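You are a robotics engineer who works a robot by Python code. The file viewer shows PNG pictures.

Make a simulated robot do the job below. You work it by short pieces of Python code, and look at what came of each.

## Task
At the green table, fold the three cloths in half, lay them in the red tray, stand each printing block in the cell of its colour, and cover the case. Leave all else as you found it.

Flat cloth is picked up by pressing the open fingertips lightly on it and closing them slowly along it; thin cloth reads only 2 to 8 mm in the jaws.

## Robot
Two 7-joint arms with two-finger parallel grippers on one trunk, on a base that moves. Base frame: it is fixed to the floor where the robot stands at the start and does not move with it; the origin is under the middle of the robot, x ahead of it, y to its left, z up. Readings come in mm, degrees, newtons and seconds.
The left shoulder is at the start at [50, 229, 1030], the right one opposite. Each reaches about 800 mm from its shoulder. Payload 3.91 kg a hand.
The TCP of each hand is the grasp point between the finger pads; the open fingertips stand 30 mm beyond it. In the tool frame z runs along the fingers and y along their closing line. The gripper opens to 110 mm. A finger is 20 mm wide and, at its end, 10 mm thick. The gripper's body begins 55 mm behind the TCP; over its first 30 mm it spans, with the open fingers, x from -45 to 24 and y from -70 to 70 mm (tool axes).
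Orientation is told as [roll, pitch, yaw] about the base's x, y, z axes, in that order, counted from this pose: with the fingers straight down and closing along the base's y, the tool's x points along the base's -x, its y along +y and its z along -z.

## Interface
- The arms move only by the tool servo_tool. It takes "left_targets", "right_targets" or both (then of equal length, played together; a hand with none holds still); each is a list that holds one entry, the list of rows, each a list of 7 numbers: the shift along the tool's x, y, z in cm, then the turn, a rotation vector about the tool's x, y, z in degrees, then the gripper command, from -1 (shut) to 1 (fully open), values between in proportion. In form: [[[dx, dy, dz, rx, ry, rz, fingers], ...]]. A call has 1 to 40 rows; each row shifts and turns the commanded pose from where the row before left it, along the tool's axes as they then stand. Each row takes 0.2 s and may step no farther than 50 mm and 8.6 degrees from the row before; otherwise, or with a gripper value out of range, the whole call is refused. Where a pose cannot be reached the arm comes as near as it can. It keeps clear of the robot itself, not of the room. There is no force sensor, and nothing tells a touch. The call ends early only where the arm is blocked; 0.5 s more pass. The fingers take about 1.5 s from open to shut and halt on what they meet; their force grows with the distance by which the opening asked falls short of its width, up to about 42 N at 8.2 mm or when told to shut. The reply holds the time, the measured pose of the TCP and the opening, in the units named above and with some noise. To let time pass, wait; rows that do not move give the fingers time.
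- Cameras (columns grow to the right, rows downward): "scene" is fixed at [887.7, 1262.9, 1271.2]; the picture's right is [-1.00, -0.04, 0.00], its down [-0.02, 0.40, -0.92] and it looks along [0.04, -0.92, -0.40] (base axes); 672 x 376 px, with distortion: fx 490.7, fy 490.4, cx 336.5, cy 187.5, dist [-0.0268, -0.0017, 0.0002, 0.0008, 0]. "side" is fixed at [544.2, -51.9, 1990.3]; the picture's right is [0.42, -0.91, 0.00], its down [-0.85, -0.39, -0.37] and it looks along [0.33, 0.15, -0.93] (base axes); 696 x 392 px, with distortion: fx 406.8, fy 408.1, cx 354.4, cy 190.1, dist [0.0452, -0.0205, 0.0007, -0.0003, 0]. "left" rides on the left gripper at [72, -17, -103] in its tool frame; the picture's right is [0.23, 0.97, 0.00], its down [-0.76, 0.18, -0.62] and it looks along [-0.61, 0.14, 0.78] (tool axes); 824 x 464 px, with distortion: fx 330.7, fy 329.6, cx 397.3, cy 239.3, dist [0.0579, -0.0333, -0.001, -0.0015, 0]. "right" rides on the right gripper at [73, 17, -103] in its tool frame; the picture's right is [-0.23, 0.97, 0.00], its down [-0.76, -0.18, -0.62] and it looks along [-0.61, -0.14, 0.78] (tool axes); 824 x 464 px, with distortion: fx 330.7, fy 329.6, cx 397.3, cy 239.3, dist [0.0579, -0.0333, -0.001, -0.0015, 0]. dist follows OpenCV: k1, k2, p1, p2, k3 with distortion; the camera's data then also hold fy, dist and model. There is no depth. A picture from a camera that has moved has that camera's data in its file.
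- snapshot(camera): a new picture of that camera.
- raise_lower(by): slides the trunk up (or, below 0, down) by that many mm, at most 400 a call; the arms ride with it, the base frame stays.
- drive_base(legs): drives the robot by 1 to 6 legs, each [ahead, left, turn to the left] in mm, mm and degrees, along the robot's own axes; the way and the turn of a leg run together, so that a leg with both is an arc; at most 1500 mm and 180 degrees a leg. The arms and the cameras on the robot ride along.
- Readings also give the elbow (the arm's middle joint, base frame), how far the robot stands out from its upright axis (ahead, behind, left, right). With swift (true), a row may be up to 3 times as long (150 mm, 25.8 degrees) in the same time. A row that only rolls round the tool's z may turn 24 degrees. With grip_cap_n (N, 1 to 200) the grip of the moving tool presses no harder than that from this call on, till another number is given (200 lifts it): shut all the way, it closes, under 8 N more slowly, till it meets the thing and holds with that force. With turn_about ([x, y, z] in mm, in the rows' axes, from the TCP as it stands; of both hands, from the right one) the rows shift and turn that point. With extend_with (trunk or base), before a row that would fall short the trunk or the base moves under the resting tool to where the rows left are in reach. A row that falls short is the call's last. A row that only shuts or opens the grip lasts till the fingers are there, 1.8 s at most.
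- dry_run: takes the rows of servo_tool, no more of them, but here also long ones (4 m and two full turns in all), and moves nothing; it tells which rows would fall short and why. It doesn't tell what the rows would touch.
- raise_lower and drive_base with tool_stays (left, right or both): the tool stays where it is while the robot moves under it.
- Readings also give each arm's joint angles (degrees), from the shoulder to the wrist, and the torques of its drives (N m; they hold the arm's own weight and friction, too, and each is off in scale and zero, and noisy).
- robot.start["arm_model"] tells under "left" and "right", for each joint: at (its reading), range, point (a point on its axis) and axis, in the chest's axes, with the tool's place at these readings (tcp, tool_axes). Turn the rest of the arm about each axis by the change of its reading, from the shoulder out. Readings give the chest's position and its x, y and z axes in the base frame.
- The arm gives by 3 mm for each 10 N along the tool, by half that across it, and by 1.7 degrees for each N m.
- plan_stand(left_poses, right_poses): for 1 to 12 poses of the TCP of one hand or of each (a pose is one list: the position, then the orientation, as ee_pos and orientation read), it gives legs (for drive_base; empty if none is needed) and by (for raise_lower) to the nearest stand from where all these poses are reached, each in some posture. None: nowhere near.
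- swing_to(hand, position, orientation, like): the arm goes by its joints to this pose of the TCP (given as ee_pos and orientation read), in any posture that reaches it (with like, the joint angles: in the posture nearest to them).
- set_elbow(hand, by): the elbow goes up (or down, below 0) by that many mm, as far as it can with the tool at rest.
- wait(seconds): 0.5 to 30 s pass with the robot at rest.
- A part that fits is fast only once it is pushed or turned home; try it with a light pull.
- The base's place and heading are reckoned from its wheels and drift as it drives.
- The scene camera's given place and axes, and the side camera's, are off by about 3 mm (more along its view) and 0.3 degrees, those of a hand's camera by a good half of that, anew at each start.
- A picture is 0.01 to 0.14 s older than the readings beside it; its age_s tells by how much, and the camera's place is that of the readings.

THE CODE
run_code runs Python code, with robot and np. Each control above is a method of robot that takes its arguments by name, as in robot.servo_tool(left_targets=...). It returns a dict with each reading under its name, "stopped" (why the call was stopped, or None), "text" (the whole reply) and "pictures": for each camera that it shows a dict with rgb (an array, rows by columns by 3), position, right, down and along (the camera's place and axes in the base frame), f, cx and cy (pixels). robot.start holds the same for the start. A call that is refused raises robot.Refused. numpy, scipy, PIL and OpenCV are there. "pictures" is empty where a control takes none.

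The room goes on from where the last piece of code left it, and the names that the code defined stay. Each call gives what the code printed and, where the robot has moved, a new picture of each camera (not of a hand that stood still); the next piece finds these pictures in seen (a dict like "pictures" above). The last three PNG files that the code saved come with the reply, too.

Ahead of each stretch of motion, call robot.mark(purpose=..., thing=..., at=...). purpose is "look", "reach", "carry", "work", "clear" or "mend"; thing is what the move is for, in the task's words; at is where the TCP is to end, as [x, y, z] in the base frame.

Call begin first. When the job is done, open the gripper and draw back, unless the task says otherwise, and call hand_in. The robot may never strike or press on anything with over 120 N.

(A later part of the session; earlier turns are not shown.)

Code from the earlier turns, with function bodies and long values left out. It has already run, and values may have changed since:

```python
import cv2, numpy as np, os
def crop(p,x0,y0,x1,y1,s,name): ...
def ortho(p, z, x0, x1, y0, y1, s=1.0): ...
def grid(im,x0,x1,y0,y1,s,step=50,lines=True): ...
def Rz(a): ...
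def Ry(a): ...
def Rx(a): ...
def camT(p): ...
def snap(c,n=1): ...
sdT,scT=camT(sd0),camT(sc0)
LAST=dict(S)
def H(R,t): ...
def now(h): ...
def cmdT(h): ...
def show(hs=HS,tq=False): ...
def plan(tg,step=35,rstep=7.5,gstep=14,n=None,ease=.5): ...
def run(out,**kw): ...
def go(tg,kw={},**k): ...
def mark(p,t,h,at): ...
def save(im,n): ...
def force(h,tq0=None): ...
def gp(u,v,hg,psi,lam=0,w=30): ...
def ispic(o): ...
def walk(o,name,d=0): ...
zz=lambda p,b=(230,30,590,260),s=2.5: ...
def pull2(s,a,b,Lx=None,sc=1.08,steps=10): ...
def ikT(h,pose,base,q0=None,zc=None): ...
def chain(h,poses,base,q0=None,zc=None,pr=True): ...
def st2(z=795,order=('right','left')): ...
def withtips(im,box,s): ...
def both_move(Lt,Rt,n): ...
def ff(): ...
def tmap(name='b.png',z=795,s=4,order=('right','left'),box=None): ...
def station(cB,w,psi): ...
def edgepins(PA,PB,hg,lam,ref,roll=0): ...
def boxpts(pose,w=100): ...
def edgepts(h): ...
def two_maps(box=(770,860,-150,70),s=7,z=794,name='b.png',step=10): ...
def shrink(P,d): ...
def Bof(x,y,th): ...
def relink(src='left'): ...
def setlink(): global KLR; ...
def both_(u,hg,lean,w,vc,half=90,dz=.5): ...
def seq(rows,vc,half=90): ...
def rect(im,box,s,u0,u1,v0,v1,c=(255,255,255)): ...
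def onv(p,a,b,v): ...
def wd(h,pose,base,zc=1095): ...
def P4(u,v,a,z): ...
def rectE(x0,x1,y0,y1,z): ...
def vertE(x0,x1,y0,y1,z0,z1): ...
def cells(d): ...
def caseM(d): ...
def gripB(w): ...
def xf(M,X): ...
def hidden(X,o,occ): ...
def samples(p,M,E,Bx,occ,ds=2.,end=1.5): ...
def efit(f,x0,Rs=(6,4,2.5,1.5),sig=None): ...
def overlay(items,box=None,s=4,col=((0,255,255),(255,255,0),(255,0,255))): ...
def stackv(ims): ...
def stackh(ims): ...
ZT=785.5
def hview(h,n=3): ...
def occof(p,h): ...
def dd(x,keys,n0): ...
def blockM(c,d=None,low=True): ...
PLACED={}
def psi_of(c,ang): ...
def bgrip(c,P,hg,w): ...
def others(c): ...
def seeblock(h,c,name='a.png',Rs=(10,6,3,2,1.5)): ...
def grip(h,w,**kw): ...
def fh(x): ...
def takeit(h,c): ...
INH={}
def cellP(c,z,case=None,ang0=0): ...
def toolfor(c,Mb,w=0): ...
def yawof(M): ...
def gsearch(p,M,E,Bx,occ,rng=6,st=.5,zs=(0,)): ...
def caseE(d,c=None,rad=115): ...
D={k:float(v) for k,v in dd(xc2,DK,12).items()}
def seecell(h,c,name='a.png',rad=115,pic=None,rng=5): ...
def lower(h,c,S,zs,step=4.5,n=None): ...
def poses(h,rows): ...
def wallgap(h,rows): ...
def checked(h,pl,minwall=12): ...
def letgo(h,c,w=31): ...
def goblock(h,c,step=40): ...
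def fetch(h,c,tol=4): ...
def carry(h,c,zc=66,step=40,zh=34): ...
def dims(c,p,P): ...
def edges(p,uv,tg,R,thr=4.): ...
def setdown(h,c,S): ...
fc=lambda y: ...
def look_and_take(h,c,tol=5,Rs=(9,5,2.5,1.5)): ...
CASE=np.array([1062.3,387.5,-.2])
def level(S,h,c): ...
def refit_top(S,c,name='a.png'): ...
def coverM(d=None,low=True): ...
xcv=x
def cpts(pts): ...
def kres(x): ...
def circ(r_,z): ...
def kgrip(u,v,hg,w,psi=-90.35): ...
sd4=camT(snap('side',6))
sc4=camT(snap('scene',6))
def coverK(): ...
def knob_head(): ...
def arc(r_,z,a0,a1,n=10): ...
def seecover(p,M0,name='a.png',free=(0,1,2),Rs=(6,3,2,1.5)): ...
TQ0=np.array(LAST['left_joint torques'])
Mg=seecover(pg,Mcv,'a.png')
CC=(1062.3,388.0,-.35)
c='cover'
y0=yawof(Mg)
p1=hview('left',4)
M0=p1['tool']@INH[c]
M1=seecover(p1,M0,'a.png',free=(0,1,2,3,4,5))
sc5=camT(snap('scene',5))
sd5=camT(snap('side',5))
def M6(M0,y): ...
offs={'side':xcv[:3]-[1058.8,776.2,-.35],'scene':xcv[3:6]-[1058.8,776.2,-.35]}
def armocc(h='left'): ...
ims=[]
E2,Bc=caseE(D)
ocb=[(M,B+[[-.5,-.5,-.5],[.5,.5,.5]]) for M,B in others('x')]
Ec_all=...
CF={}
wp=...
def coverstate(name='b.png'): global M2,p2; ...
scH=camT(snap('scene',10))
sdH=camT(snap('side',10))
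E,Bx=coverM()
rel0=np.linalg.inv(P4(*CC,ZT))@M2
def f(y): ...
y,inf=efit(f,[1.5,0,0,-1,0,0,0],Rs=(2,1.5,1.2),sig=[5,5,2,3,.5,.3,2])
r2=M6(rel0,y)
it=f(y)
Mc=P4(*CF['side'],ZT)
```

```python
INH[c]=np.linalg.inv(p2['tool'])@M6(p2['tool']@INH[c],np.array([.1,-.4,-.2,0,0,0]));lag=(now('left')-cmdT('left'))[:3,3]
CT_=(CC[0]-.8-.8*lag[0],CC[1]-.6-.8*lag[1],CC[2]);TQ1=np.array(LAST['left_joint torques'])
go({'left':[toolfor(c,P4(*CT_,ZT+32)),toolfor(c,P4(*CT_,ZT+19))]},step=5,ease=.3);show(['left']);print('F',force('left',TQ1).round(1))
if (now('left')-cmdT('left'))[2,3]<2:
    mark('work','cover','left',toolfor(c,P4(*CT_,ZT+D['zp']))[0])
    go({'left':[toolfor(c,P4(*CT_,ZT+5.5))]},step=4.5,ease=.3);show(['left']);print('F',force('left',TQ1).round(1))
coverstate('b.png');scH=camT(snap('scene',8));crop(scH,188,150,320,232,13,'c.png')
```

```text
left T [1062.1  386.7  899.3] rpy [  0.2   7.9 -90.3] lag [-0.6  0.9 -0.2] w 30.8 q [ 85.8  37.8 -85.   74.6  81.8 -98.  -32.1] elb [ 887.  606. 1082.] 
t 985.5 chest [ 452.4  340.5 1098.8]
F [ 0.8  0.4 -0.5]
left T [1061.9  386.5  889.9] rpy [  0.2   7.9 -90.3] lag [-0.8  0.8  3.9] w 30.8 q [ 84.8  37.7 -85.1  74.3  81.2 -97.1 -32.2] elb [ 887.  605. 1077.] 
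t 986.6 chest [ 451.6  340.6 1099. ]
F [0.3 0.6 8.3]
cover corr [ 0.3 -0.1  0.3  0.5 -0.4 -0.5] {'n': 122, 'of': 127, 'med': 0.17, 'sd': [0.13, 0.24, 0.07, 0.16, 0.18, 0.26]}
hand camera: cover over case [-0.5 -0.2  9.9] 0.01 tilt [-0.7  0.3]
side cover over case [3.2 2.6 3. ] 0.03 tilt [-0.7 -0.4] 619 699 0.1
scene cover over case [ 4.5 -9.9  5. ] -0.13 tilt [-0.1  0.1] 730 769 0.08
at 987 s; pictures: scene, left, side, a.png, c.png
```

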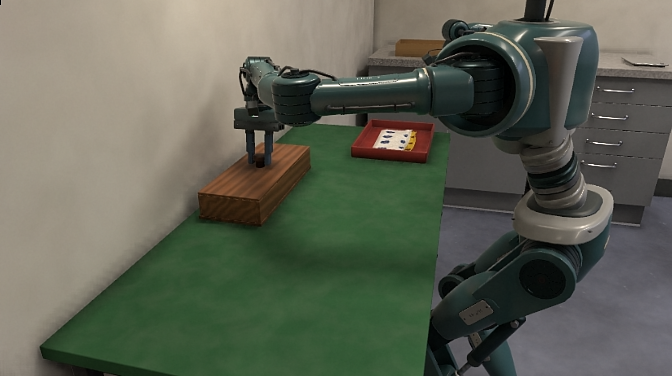

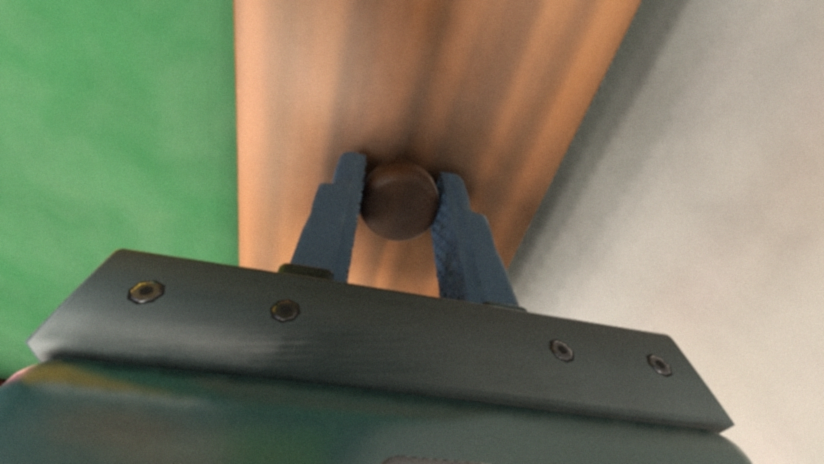

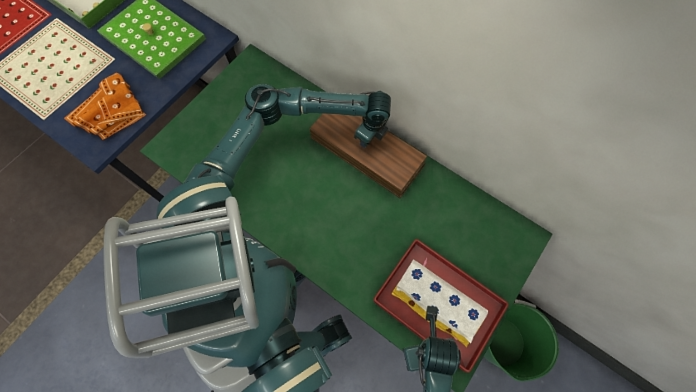

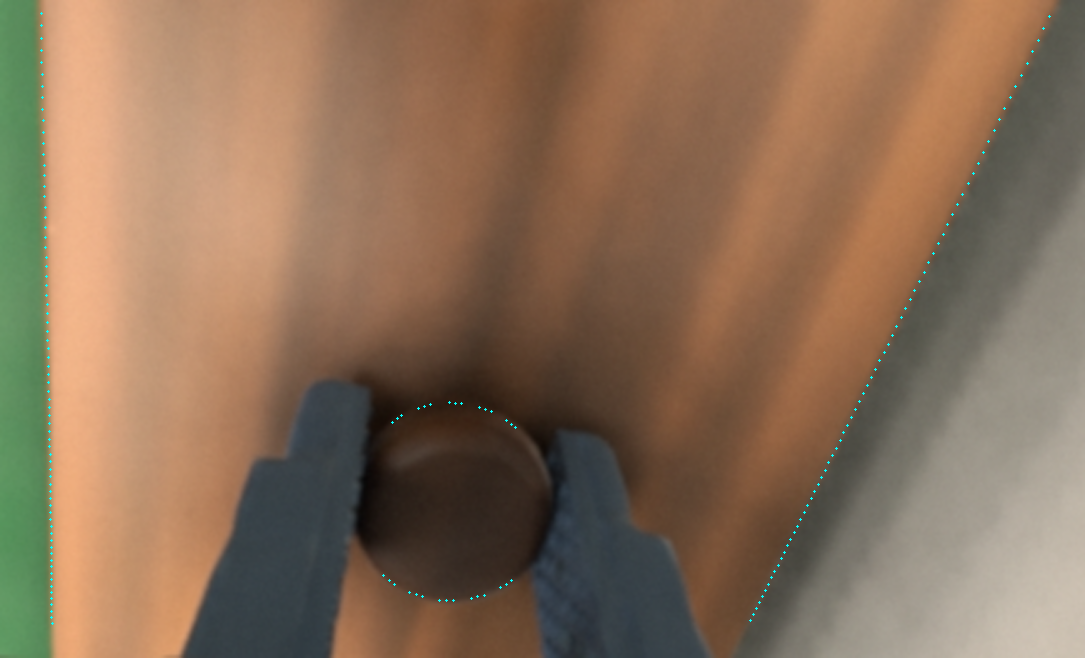

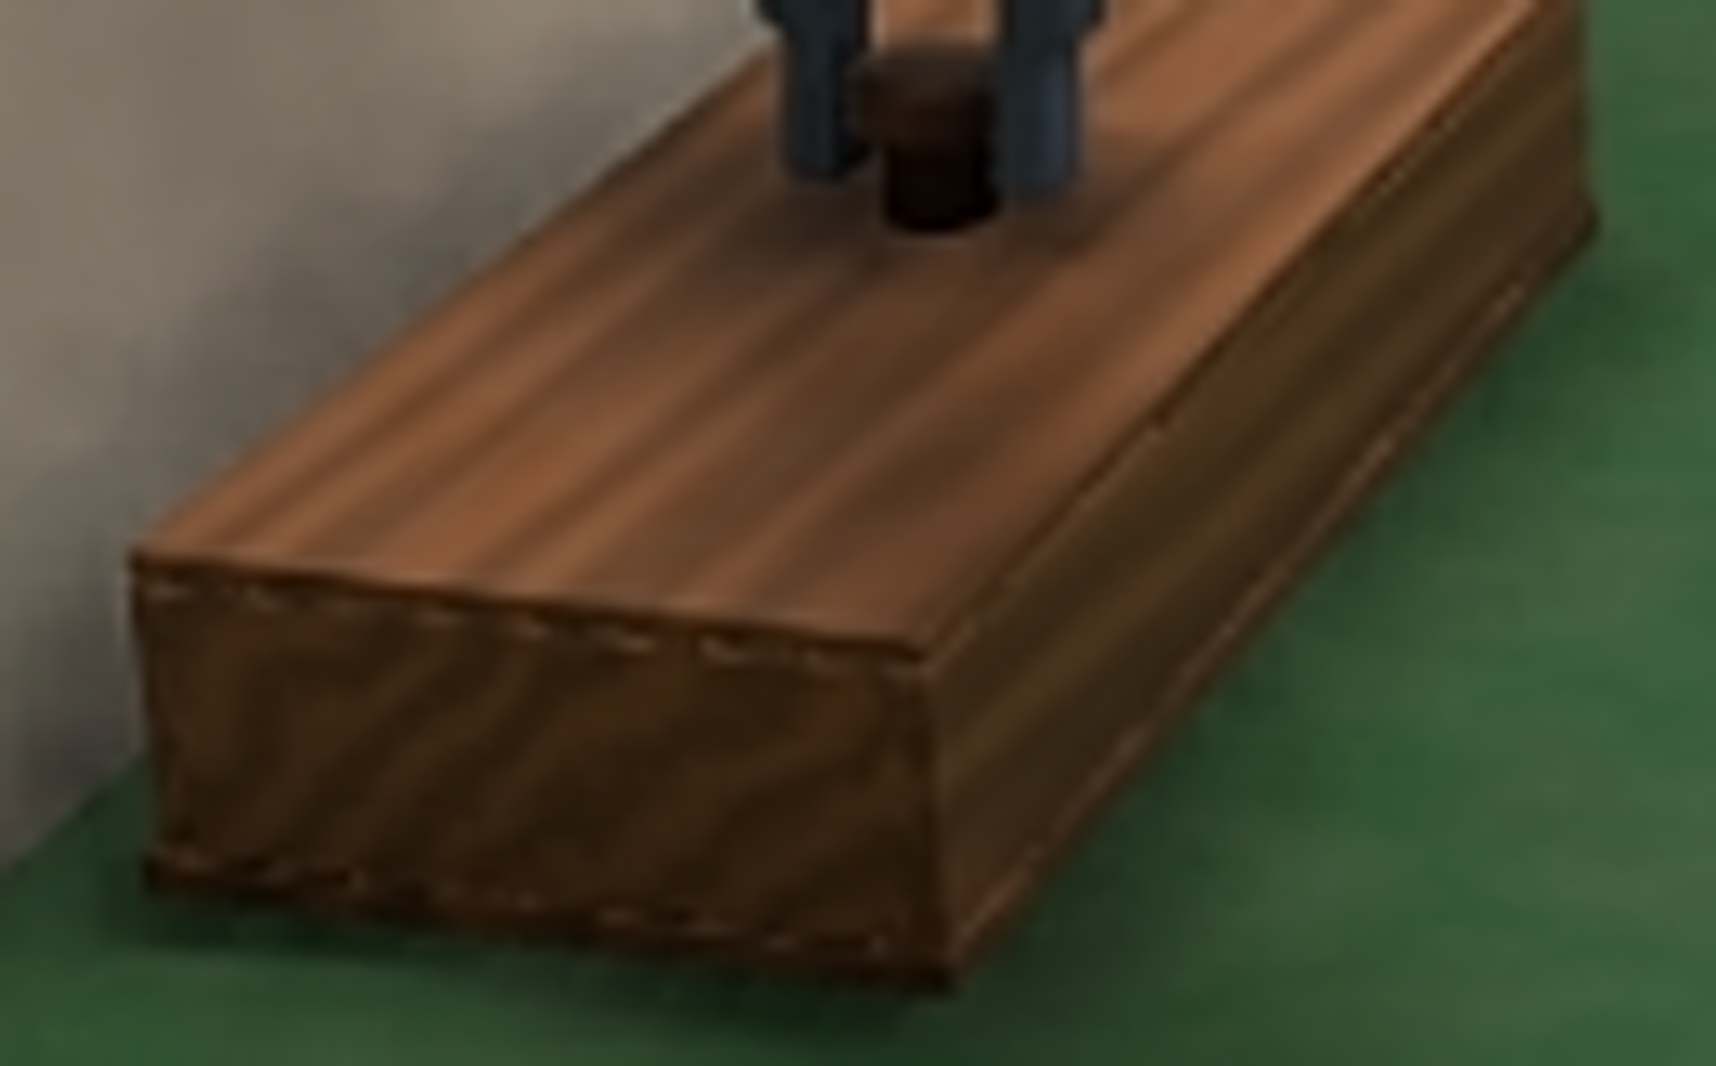

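```python
mark('clear','cover','left',[800,520,975]);T=cmdT('left')
pl=plan({'left':[(T[:3,3]+[0,0,4],None,28),(T[:3,3]+[0,0,6],None,50),(T[:3,3]+[0,0,42],None,56),gp(1015,410,135,-90,-7,66),gp(800,520,160,-85,0,100)]},step=40,gstep=14)
run(checked('left',pl));show()
sdF=camT(snap('side',8));scF=camT(snap('scene',8));box=(600,1190,-260,1010)
save(np.vstack([grid(ortho(q,800,*box,1.4),*box,1.4,100,False) for q in(sdT,sdF)]),'a.png')
crop(scF,180,110,450,235,7,'b.png');box=(660,920,-230,120);save(grid(ortho(sdF,797,*box,4),*box,4,50,False),'c.png')
E,Bx=coverM(low=False);E=E[:4]
for nm,pp in(('side',sdF),('scene',scF)):
    Mc=P4(*CF[nm],ZT);y,inf=efit(lambda y:[(pp,Mc@P4(*y,D['zp']),E,Bx,armocc())],[0,0,0],Rs=(2,1.5,1.2));print(nm,'cover top over case',y.round(2),inf)
```

```text
14 rows, wall gap 39.3
left T [800.  520.3 975.2] rpy [  0.    0.1 -85.3] lag [-0.   0.3  0.2] w 102.6 q [  88.6   85.1  -70.1  144.   105.1 -101.    -3. ] elb [ 741.  808. 1104.] 
right T [642.5 -82.6 944.8] rpy [  -0.1    0.2 -132.2] lag [-0.2 -0.   0. ] w 31.3 q [ 92.2  82.2 -84.3 129.2 -84.7  95.7 -21.3] elb [ 367. -198. 1102.] 
t 990.0 chest [ 452.1  340.3 1097.9]
side cover top over case [-1.6  0.4 -0. ] {'n': 496, 'of': 496, 'med': 0.22, 'sd': [0.17, 0.28, 0.08]}
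scene cover top over case [-1.5  1.8 -0.1] {'n': 493, 'of': 496, 'med': 0.19, 'sd': [0.16, 0.38, 0.09]}
at 990 s; pictures: scene, left, side, a.png, b.png, c.png
```

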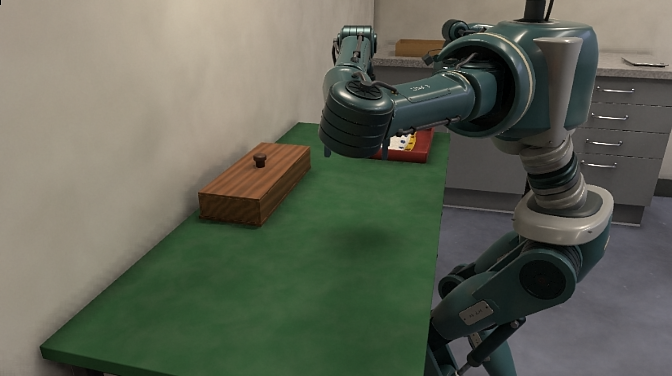

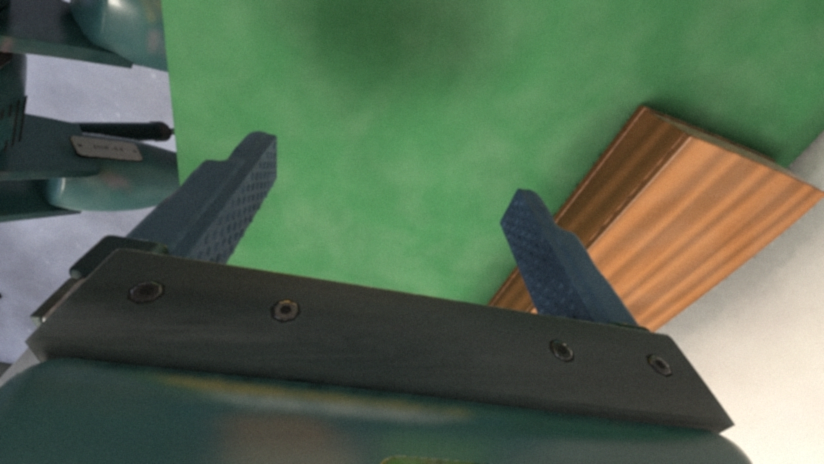

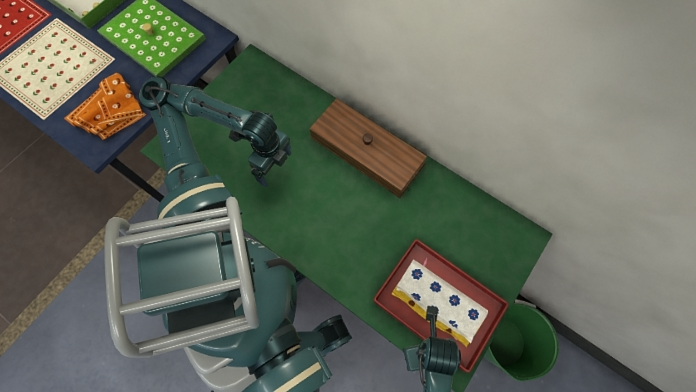

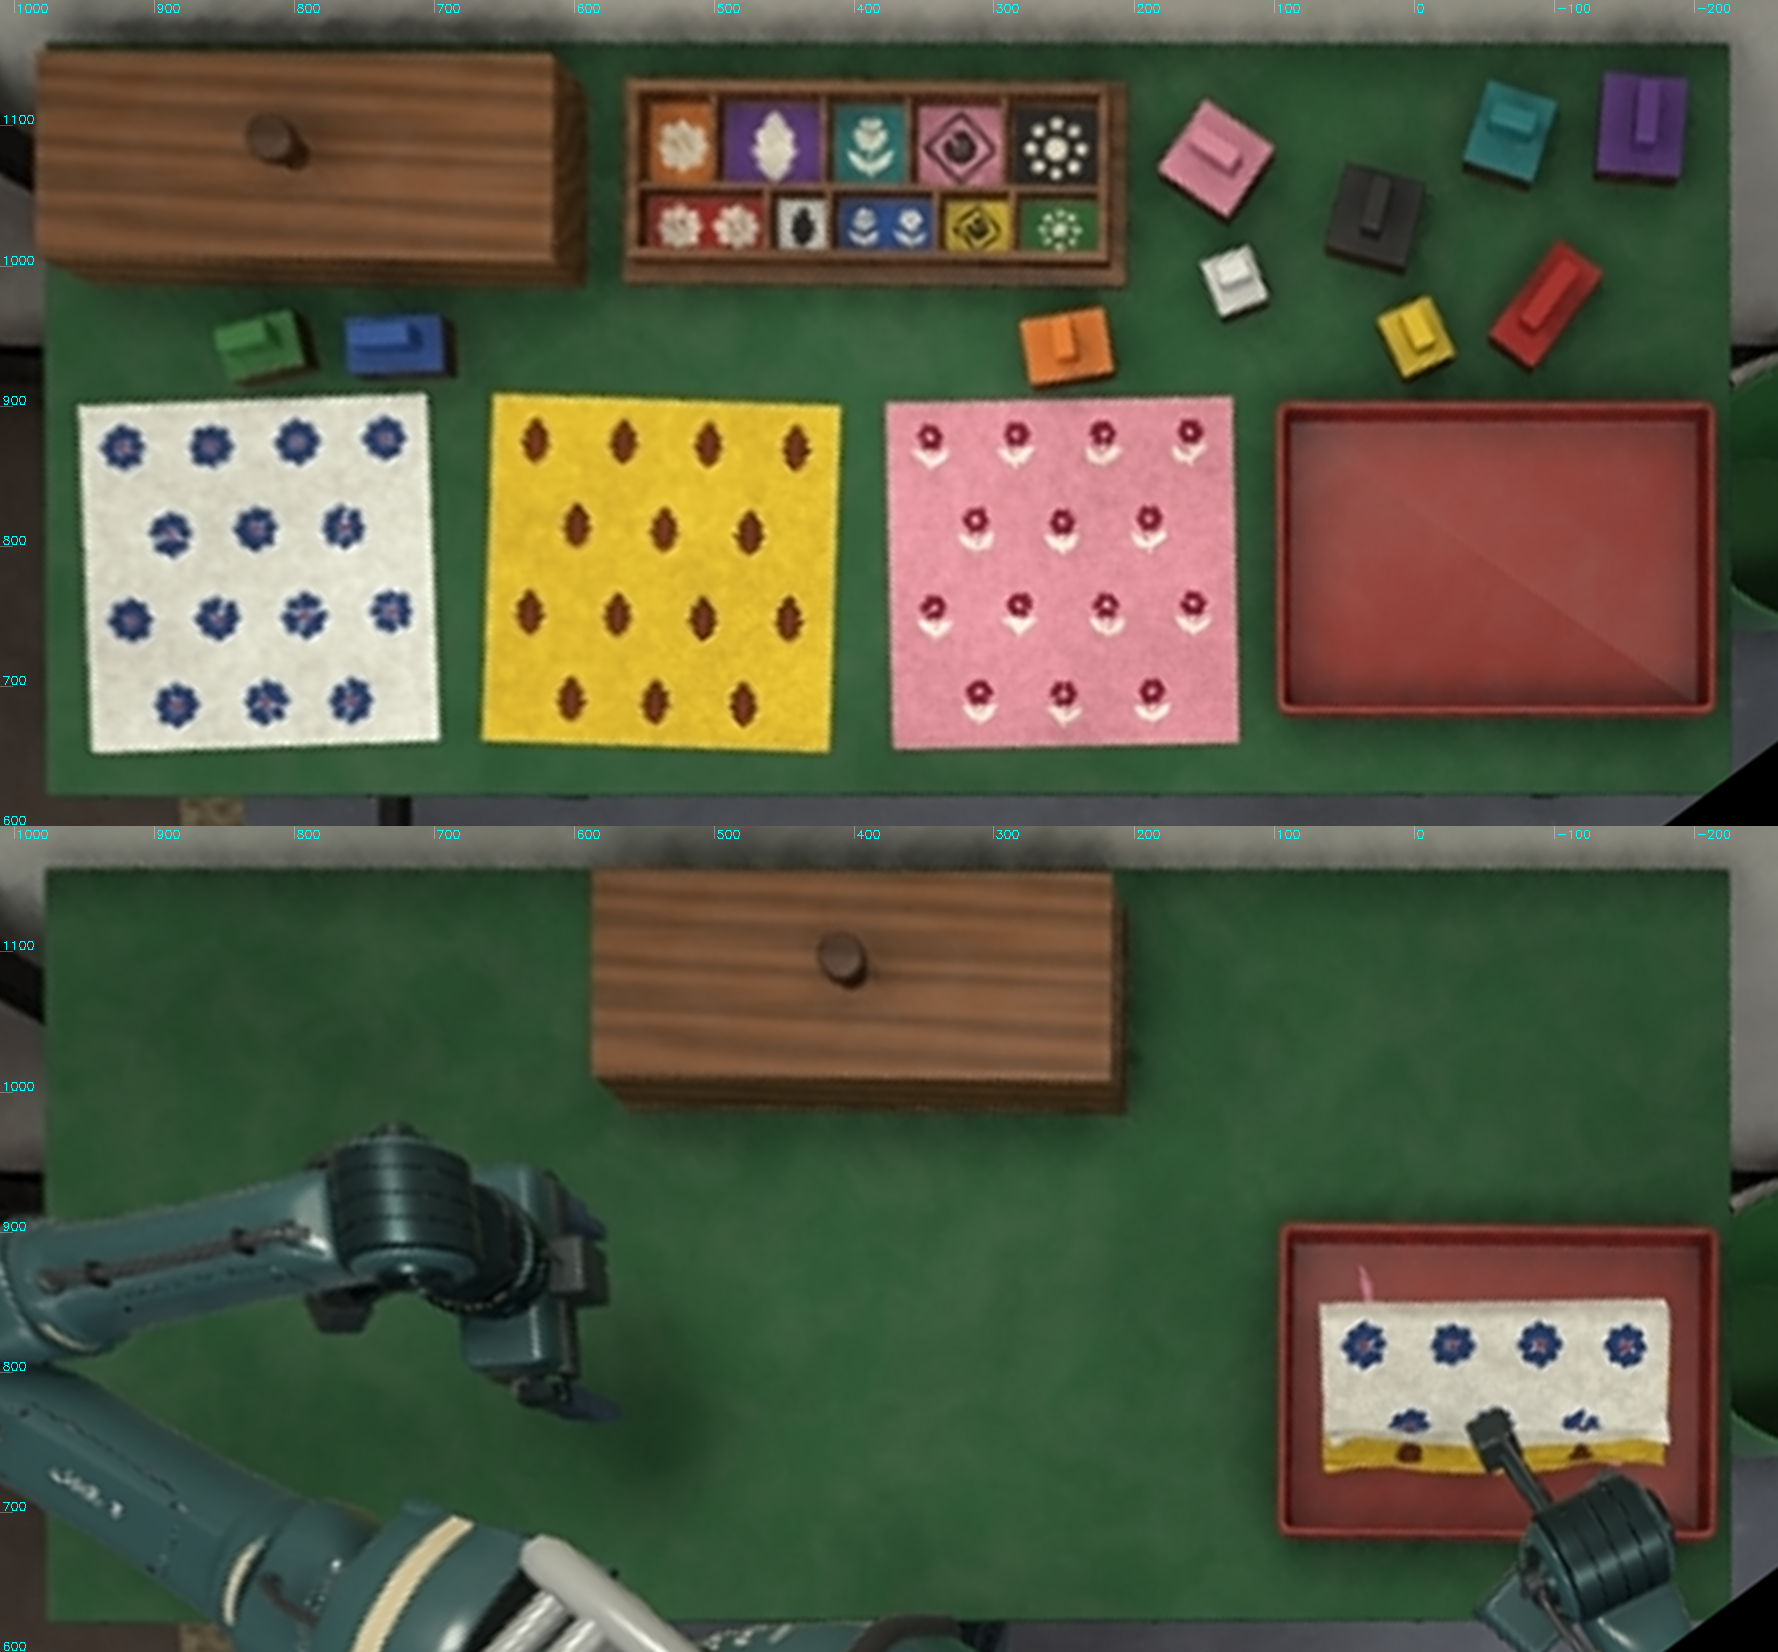

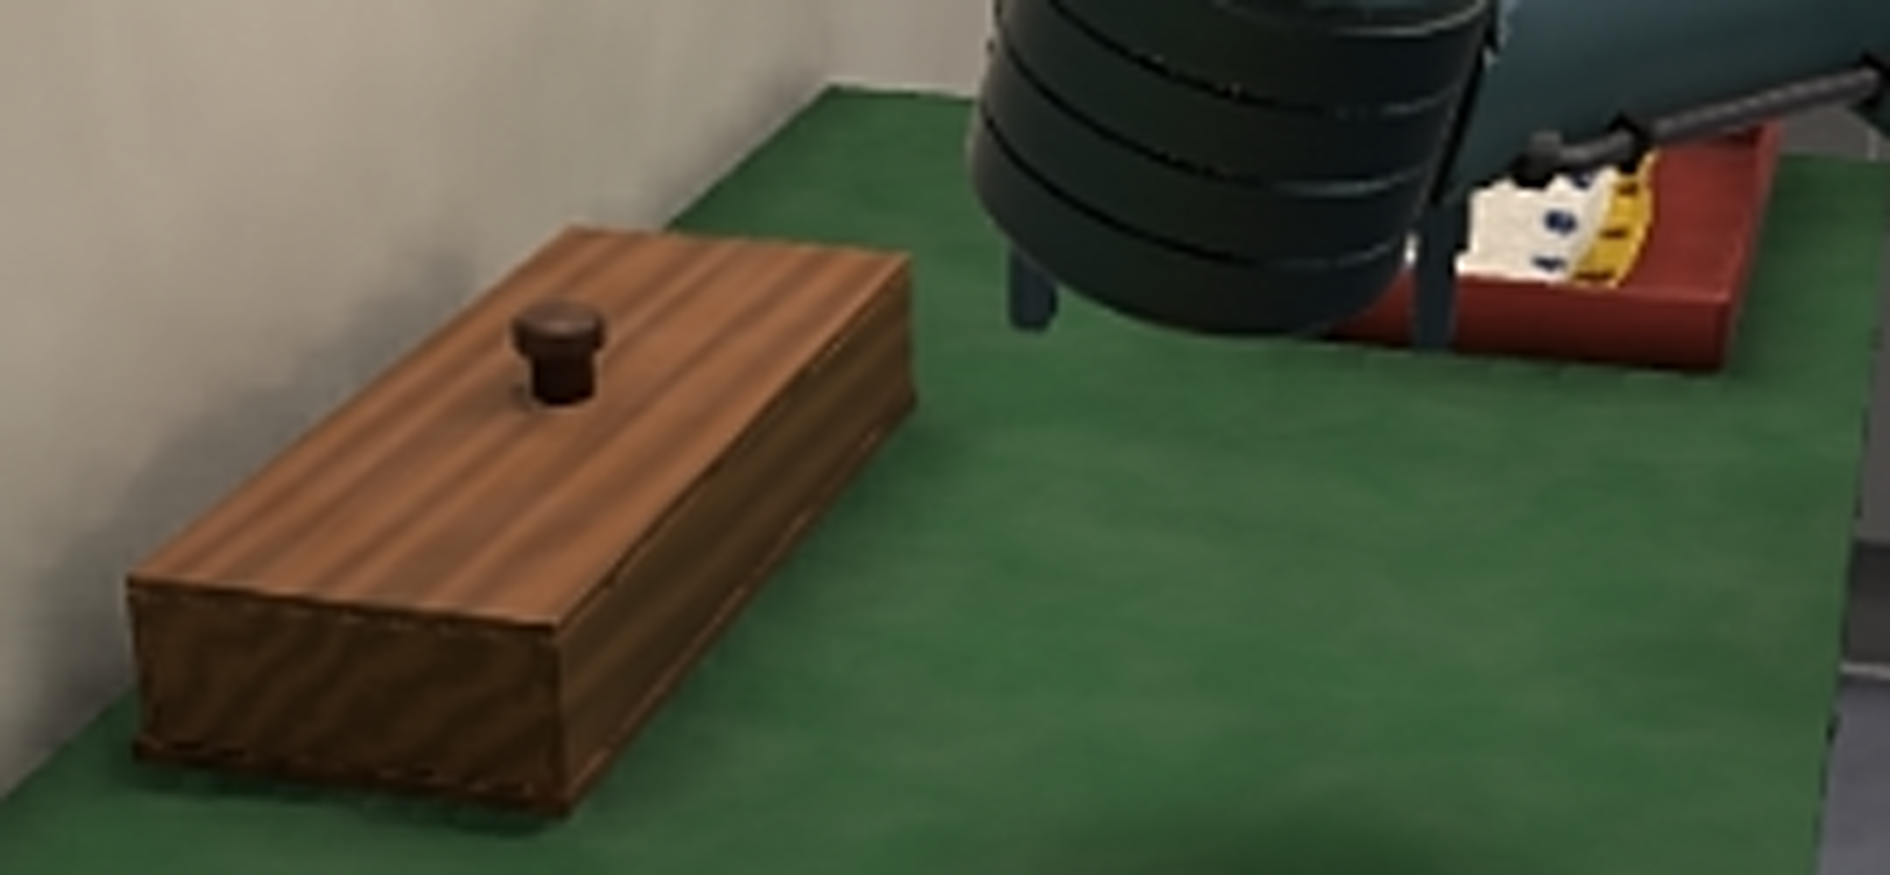

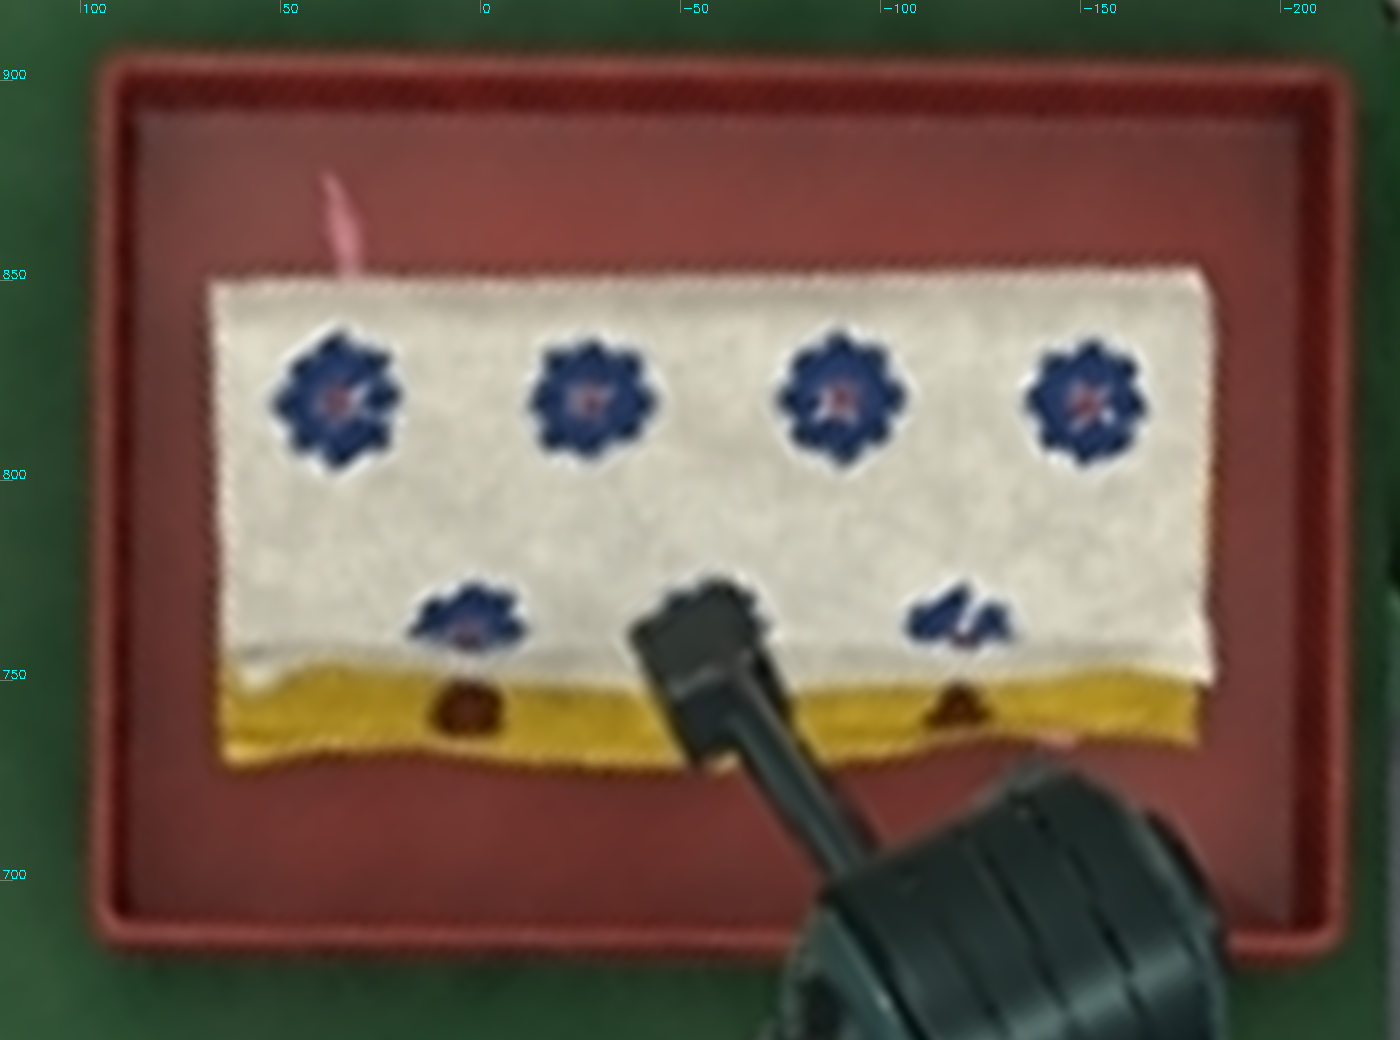

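Request:
hand_in()

```text
Handed in.
```

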